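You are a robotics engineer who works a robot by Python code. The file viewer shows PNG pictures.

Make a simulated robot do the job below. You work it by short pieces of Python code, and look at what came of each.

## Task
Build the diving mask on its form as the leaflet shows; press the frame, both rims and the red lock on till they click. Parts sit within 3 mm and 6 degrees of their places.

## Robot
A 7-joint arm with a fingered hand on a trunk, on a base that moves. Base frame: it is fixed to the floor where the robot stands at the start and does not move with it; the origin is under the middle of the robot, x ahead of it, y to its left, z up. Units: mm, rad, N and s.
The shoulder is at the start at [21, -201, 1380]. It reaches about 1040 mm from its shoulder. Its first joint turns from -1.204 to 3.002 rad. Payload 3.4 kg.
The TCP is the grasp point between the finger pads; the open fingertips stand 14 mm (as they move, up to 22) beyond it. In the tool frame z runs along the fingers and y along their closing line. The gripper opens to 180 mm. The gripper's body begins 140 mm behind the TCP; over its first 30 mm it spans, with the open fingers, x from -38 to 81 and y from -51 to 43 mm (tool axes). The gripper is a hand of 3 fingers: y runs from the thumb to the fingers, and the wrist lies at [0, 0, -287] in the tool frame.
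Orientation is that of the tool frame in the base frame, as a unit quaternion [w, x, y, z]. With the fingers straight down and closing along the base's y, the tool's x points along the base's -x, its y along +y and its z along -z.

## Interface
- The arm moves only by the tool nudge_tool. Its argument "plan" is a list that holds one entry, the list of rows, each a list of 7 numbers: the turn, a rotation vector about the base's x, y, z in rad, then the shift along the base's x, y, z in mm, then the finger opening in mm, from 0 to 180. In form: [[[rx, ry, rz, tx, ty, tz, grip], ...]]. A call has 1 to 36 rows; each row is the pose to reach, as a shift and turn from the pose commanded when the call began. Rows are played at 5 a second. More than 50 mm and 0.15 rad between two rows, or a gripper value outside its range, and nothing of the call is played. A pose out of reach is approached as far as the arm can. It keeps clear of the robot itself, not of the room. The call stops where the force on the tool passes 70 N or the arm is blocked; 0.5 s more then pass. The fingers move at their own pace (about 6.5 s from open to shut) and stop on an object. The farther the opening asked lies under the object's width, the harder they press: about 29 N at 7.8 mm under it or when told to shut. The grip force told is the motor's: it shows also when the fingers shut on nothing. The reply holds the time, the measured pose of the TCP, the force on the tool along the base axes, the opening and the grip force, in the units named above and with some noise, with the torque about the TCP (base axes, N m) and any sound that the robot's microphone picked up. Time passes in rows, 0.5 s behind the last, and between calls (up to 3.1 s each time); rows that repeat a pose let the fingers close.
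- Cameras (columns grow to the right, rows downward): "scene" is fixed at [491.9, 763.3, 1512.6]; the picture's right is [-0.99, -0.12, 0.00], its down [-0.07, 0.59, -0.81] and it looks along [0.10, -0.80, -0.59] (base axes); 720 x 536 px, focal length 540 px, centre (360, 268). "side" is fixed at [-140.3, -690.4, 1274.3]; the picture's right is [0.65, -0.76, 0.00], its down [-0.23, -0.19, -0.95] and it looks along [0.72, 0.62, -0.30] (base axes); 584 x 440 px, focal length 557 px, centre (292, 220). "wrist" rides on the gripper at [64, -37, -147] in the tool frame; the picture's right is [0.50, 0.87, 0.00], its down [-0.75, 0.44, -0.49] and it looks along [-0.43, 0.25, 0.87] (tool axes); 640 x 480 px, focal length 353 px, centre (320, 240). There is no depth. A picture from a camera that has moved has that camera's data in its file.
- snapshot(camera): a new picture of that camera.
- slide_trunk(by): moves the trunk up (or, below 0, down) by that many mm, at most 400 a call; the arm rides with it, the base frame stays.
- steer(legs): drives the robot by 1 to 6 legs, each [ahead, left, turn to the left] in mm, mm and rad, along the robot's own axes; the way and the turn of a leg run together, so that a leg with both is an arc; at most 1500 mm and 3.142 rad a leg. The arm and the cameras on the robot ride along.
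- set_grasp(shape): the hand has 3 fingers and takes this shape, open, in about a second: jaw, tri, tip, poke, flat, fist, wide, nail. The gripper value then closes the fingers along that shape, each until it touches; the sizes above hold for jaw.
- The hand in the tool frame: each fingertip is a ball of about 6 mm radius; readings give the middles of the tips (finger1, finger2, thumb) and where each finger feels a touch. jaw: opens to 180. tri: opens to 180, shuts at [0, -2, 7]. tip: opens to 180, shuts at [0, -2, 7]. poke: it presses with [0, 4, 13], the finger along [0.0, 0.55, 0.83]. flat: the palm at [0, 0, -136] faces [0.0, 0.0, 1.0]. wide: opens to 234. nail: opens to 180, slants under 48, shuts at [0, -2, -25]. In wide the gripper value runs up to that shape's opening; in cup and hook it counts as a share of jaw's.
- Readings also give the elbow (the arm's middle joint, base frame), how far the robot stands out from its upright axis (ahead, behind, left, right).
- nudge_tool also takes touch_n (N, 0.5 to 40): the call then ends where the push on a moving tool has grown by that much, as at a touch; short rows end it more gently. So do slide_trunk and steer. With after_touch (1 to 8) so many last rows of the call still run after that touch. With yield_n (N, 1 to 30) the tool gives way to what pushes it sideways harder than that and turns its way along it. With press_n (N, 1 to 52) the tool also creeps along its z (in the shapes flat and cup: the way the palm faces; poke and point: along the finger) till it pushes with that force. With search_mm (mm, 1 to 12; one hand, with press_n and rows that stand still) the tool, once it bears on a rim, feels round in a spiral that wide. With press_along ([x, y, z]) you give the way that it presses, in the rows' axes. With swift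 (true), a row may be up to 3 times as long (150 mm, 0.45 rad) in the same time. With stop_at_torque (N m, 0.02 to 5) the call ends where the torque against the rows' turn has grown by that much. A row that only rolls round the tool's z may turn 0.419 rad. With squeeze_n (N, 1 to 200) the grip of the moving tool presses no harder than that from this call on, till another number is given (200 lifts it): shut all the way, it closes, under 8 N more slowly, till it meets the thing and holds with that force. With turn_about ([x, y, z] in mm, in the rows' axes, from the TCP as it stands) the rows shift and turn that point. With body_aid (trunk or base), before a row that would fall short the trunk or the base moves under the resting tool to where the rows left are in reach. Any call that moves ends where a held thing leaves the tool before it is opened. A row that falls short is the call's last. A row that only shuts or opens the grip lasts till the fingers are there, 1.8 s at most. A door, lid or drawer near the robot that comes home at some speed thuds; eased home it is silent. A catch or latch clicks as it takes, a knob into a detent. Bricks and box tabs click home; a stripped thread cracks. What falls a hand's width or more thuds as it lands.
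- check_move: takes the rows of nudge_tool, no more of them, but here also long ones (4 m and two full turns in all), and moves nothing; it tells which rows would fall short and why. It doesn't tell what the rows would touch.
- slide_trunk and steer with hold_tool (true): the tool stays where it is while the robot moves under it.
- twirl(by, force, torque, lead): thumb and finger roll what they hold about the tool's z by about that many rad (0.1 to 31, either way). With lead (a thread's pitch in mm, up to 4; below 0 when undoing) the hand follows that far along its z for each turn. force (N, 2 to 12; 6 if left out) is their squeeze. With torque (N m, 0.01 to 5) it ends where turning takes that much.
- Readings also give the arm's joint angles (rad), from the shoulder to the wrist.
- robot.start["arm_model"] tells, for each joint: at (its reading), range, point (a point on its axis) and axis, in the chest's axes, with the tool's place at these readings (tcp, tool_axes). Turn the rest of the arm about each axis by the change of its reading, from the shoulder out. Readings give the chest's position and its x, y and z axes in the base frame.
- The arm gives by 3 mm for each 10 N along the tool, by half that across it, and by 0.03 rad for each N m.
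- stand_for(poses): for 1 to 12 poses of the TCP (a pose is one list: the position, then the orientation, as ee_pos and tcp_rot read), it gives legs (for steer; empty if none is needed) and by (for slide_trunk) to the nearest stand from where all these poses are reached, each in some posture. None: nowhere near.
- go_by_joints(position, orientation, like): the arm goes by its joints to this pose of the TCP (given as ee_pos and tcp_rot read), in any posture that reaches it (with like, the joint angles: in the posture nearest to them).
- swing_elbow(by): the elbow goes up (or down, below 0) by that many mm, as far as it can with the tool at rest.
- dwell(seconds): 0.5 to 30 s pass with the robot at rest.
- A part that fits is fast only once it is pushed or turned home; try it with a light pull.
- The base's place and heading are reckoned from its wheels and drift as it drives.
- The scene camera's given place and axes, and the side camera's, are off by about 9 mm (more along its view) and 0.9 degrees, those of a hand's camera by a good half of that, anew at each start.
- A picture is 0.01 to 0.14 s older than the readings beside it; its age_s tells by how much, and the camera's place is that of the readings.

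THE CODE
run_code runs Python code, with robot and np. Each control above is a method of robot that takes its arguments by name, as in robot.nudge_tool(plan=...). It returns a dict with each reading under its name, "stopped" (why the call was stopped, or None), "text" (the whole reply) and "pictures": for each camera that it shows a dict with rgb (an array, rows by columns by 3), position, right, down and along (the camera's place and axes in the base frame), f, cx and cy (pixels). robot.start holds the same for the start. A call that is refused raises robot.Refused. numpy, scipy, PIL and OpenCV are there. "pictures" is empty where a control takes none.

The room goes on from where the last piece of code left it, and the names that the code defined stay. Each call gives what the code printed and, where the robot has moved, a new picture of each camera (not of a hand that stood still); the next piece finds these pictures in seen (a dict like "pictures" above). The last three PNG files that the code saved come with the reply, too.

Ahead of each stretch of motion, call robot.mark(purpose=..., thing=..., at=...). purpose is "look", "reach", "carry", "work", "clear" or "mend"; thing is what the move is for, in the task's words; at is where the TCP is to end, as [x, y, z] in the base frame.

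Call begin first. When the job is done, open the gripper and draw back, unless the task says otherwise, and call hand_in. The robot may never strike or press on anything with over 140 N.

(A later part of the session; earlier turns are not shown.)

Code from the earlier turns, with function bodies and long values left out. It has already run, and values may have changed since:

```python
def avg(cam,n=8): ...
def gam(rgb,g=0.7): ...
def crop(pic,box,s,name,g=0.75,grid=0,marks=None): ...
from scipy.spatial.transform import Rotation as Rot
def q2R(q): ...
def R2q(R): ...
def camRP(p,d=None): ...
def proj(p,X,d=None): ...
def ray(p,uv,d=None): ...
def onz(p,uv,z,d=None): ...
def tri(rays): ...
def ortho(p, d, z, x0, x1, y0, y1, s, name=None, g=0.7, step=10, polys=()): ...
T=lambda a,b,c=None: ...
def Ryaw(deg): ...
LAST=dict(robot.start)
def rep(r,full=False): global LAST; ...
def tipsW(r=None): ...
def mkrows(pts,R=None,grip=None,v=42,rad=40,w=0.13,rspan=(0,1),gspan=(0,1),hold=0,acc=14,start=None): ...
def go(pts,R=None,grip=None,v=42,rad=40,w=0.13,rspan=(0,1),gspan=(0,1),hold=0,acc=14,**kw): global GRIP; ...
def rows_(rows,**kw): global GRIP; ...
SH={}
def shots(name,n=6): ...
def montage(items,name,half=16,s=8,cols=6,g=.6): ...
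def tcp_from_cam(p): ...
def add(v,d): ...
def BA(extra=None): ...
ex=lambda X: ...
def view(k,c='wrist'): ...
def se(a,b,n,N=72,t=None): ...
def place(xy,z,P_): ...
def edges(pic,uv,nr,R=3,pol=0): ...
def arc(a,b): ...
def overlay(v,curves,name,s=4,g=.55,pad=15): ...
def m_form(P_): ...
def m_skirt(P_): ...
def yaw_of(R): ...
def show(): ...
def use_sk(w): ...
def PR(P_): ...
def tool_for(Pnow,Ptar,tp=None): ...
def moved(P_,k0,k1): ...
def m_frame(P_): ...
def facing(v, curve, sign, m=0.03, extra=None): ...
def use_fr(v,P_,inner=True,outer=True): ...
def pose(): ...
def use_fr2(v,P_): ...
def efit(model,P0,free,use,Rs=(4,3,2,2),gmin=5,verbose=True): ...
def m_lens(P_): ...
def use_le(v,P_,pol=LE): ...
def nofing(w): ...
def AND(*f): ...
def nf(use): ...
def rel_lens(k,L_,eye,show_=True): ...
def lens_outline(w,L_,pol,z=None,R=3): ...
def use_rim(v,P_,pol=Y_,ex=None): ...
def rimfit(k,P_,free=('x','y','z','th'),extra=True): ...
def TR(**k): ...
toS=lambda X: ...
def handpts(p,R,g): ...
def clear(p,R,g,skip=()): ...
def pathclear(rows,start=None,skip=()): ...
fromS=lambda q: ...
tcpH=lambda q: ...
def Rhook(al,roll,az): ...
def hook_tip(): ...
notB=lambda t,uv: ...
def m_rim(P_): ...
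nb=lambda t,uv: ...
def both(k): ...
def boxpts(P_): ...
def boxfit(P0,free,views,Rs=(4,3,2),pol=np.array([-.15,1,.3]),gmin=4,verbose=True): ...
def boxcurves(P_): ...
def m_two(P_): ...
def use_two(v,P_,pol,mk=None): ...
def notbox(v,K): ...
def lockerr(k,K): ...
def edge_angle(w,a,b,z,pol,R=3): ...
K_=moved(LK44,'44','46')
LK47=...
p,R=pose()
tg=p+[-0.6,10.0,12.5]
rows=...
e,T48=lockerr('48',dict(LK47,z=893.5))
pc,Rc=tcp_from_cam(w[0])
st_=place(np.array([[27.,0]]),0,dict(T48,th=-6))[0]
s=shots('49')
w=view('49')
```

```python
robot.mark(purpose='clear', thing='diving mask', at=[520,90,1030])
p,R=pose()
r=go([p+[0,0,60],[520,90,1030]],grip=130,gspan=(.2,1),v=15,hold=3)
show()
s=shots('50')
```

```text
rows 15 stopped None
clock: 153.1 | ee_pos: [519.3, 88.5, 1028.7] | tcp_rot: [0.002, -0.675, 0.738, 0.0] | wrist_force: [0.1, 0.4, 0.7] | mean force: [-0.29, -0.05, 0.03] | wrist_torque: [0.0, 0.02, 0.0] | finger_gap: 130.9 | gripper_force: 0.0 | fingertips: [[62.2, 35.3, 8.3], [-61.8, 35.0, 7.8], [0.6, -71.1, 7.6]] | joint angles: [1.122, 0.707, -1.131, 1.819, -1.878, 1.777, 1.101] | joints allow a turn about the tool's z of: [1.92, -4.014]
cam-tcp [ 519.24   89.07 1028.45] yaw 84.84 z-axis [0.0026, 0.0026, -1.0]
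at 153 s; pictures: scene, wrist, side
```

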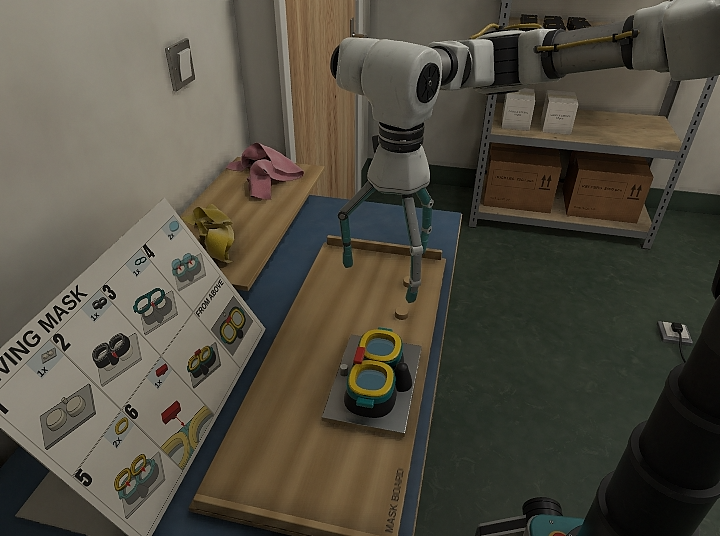

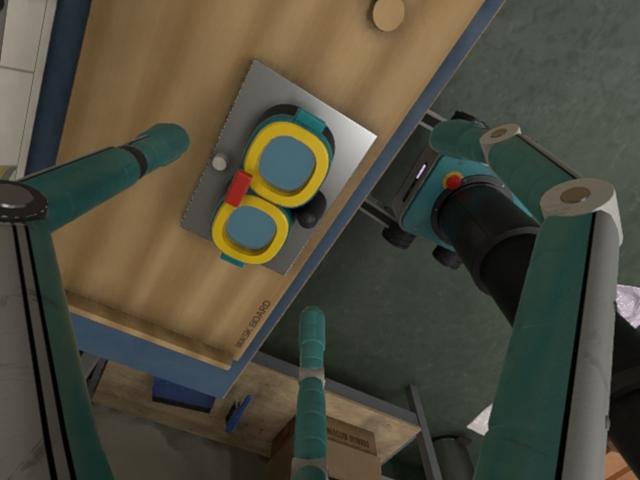

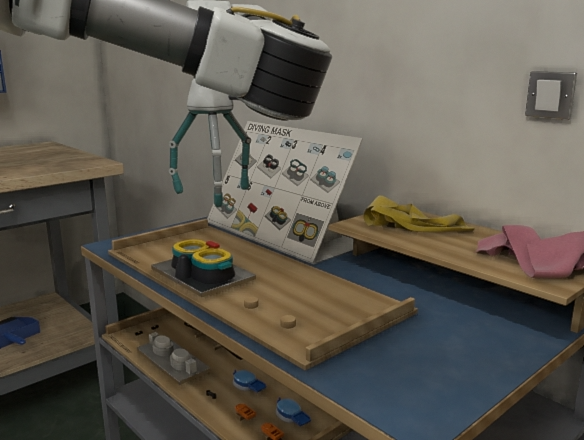

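```python
w=view('50')
try:
    K=boxfit(dict(LK47,x=564,y=153.4,z=894.5,th=-6),['x','y','th'],[(w,nofing(w),np.array([-1,1,0]))]); print(K)
    lockerr('50',K)
except Exception as e:
    print('err',e)
ortho(w[0],w[1],894,480,600,70,245,7,'a.png')
from PIL import Image
sc=SH['50']
print(type(sc), list(sc.keys()) if isinstance(sc,dict) else None)
def cr(cam,box,k,f):
    im=np.clip(np.asarray(sc[cam]['rgb']),0,255).astype(np.uint8)
    I=Image.fromarray(im).crop(box); I=I.resize((I.width*k,I.height*k),Image.LANCZOS); I.save(f)
cr('scene',(170,280,440,450),5,'b.png')
cr('side',(140,180,340,310),6,'c.png')
```

```text
{'x': 563.23, 'y': 153.16, 'z': 894.5, 'th': 0.66} n 96 med 0.62
{'x': np.float64(563.2335062045582), 'y': np.float64(153.15528209022605), 'z': 894.5, 'th': np.float64(0.6579176496715252), 'a': np.float64(16.27692524770069), 'b': np.float64(6.030237228501792), 'H': np.float64(7.087289318720619), 'r': 1.2, 'ry': 0, 'rx': 0}
{'x': 536.45, 'y': 156.32, 'z': 886.59, 'th': -5.95} n 203 med 0.14
stud [563.3  153.5  886.59] stud-lock [ 0.07  0.34 -7.91]
<class 'dict'> ['scene', 'side', 'wrist', 'r']
at 153 s; pictures: a.png, b.png, c.png
```

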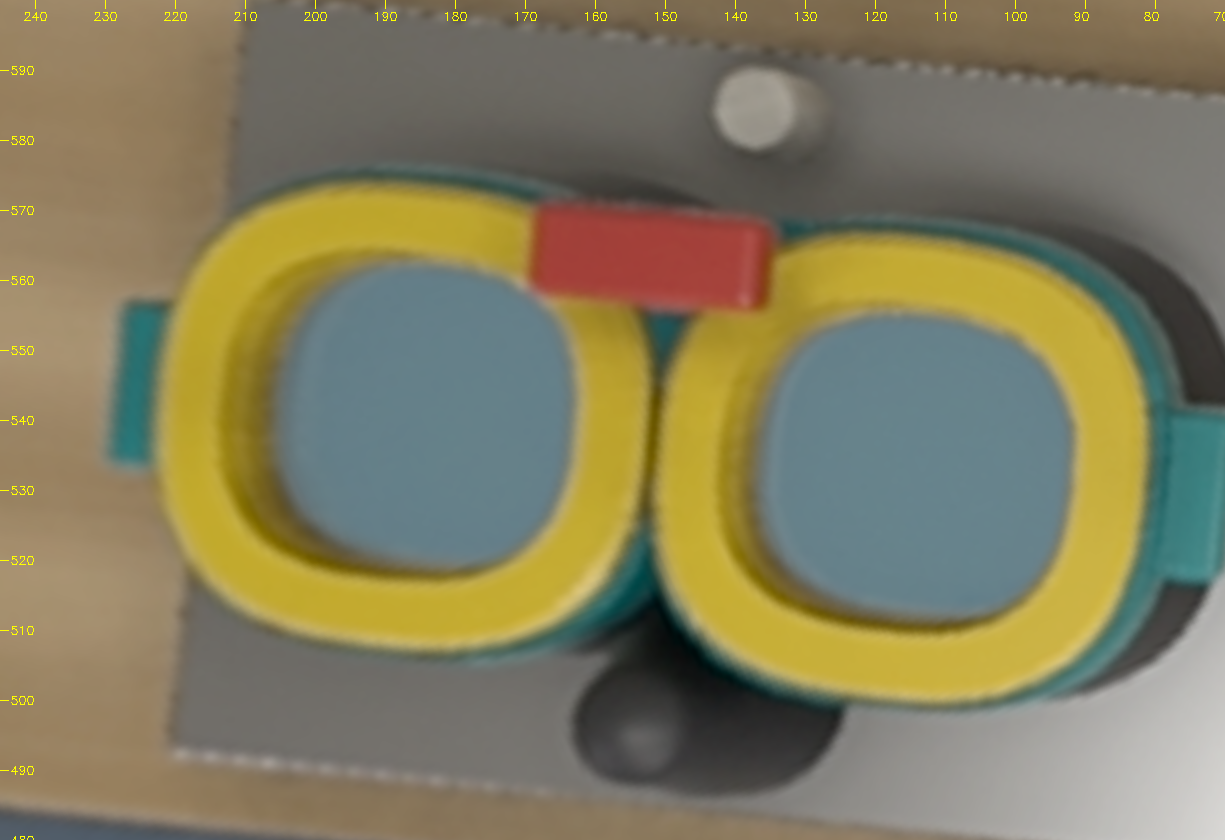

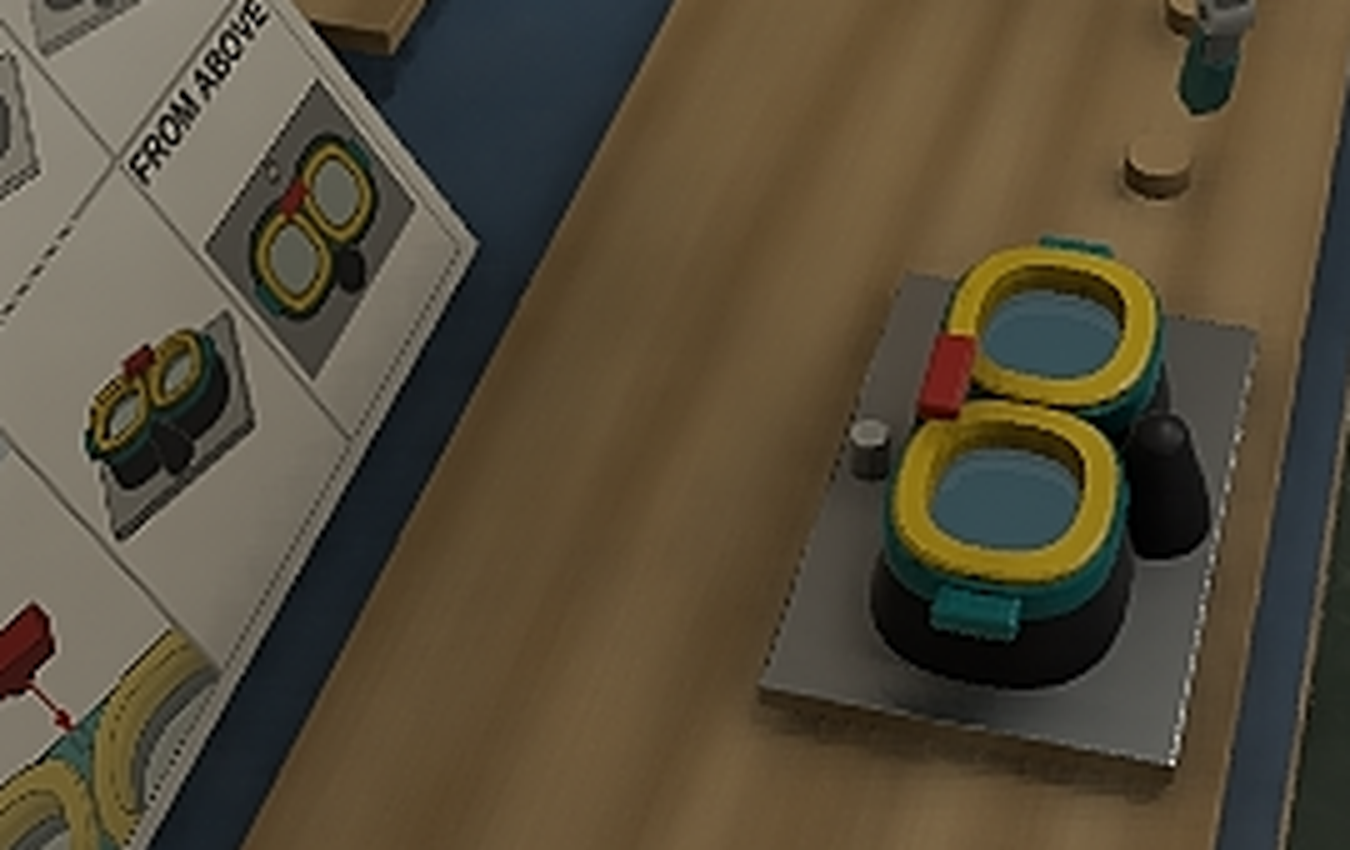

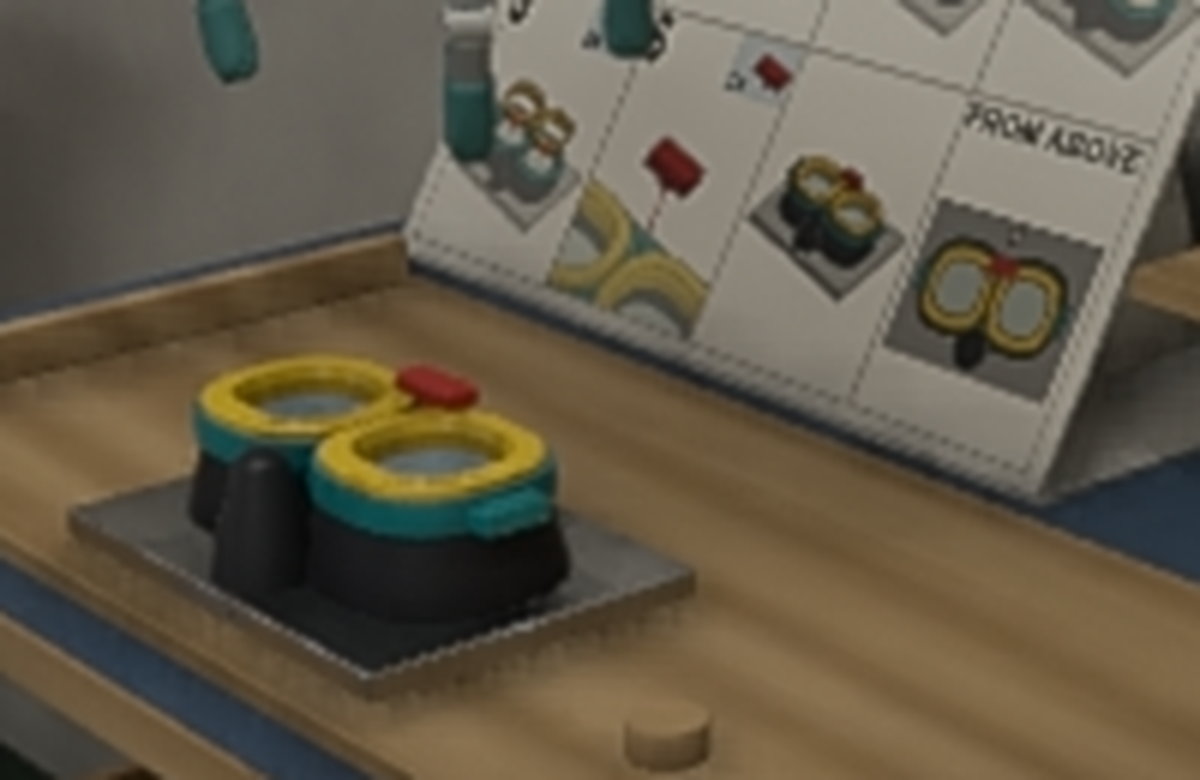

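```python
import inspect, cv2
from scipy.ndimage import map_coordinates
ims=[]
for i in range(12):
    rr=robot.snapshot(camera='wrist'); pc=rr['pictures']['wrist']; ims.append(np.asarray(pc['rgb']).astype(float))
im=np.mean(ims,0)
C=np.array(pc['position']);Rt=np.array(pc['right']);Dn=np.array(pc['down']);Al=np.array(pc['along']);f=pc['f'];cx=pc['cx'];cy=pc['cy']
def samp(P,ch):
    d=P-C; z=d@Al; u=cx+f*(d@Rt)/z; v=cy+f*(d@Dn)/z
    return map_coordinates(ch,[v-0.5,u-0.5],order=1)
red=im[...,0]-im[...,1]
yel=im[...,1]-im[...,2]
xs=np.arange(480,600,0.2); ys=np.arange(70,245,0.2)
X,Y=np.meshgrid(xs,ys,indexing='ij')
def mom(M):
    w_=M.astype(float); m=w_.sum(); x0=(X*w_).sum()/m; y0=(Y*w_).sum()/m
    cxx=((X-x0)**2*w_).sum()/m; cyy=((Y-y0)**2*w_).sum()/m; cxy=((X-x0)*(Y-y0)*w_).sum()/m
    ev,V=np.linalg.eigh([[cxx,cxy],[cxy,cyy]]); v=V[:,1]*np.sign(V[1,1])
    return x0,y0,np.degrees(np.arctan2(-v[0],v[1])),np.sqrt(12*ev)
Pr=np.stack([X,Y,np.full_like(X,893.)],-1); Rr=samp(Pr,red)
Py=np.stack([X,Y,np.full_like(X,886.5)],-1); Yy=samp(Py,yel)
print('red level',np.percentile(Rr,99.5))
M=Rr>65
print('lock moments',mom(M))
print('rims moments',mom(Yy>85))
x0,y0,_,_=mom(M)
js=[j for j in range(len(ys)) if abs(ys[j]-y0)<13]
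lo=[xs[np.where(M[:,j])[0].min()] for j in js]; hi=[xs[np.where(M[:,j])[0].max()] for j in js]
print('edge angles',[-np.degrees(np.arctan(np.polyfit(ys[js],e,1)[0])) for e in (lo,hi)])
for th0 in (-8,-6,-4,-2):
    K=boxfit(dict(LK47,x=563.4,y=153.3,z=894,th=th0),['x','y','th'],[(w,nofing(w),np.array([-1,1,0]))])
Image.fromarray(np.clip(im,0,255).astype(np.uint8)).crop((195,150,295,230)).resize((1200,960),Image.BICUBIC).save('a.png')
```

```text
red level 96.08841099616147
lock moments (np.float64(567.1233005732956), np.float64(151.9592342342354), np.float64(-4.564394970204956), array([12.07, 31.96]))
rims moments (np.float64(539.5015438104842), np.float64(154.02809216159534), np.float64(-5.77169442537865), array([ 71.25, 151.08]))
edge angles [np.float64(-4.9087457447049), np.float64(-4.15999606746799)]
{'x': 563.33, 'y': 153.4, 'z': 894.0, 'th': -0.79} n 94 med 0.44
{'x': 563.24, 'y': 153.41, 'z': 894.0, 'th': 0.65} n 95 med 0.61
{'x': 563.17, 'y': 153.36, 'z': 894.0, 'th': 1.75} n 88 med 0.71
{'x': 563.14, 'y': 153.36, 'z': 894.0, 'th': 1.01} n 81 med 0.79
at 153 s; pictures: a.png
```

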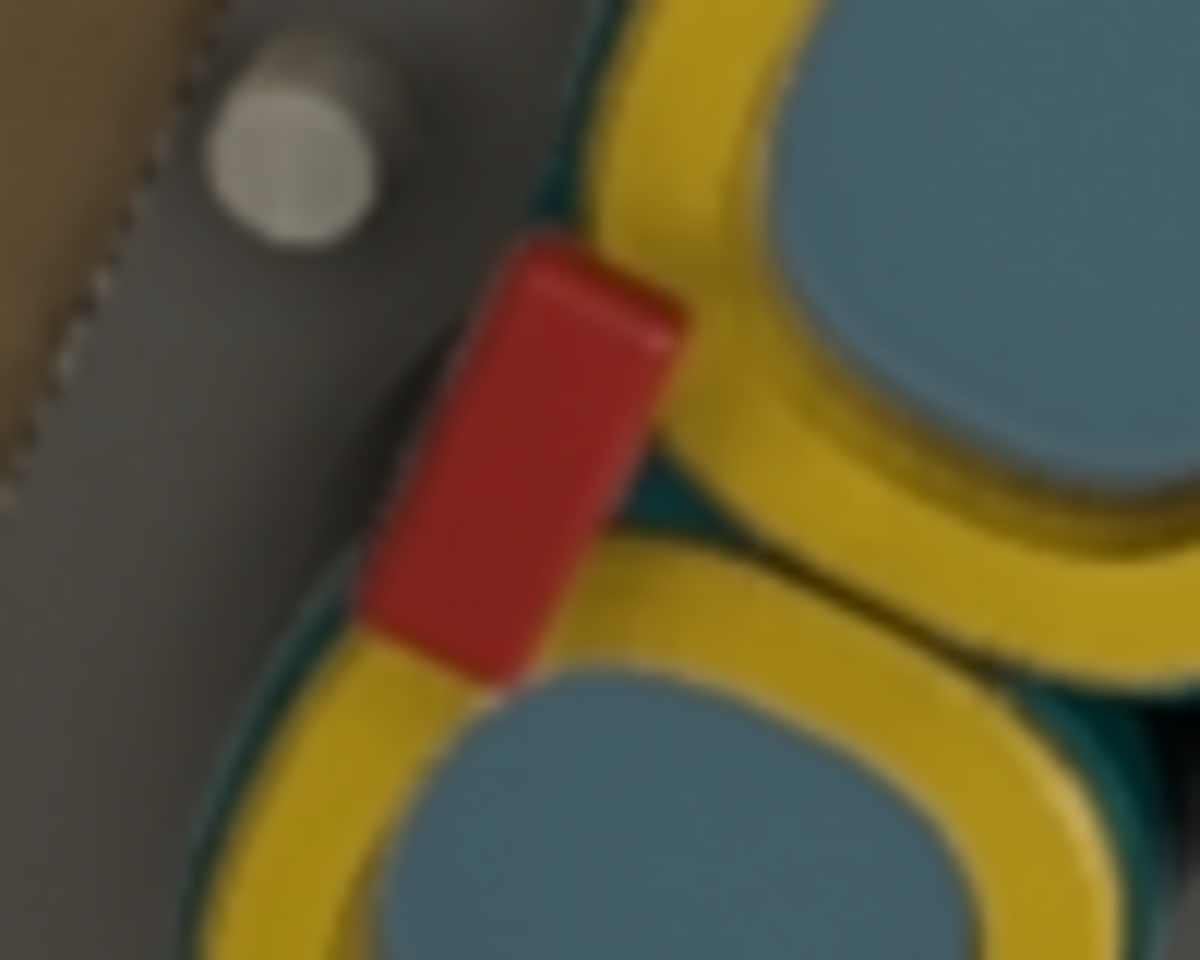

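Request:
hand_in()

```text
Handed in.
```

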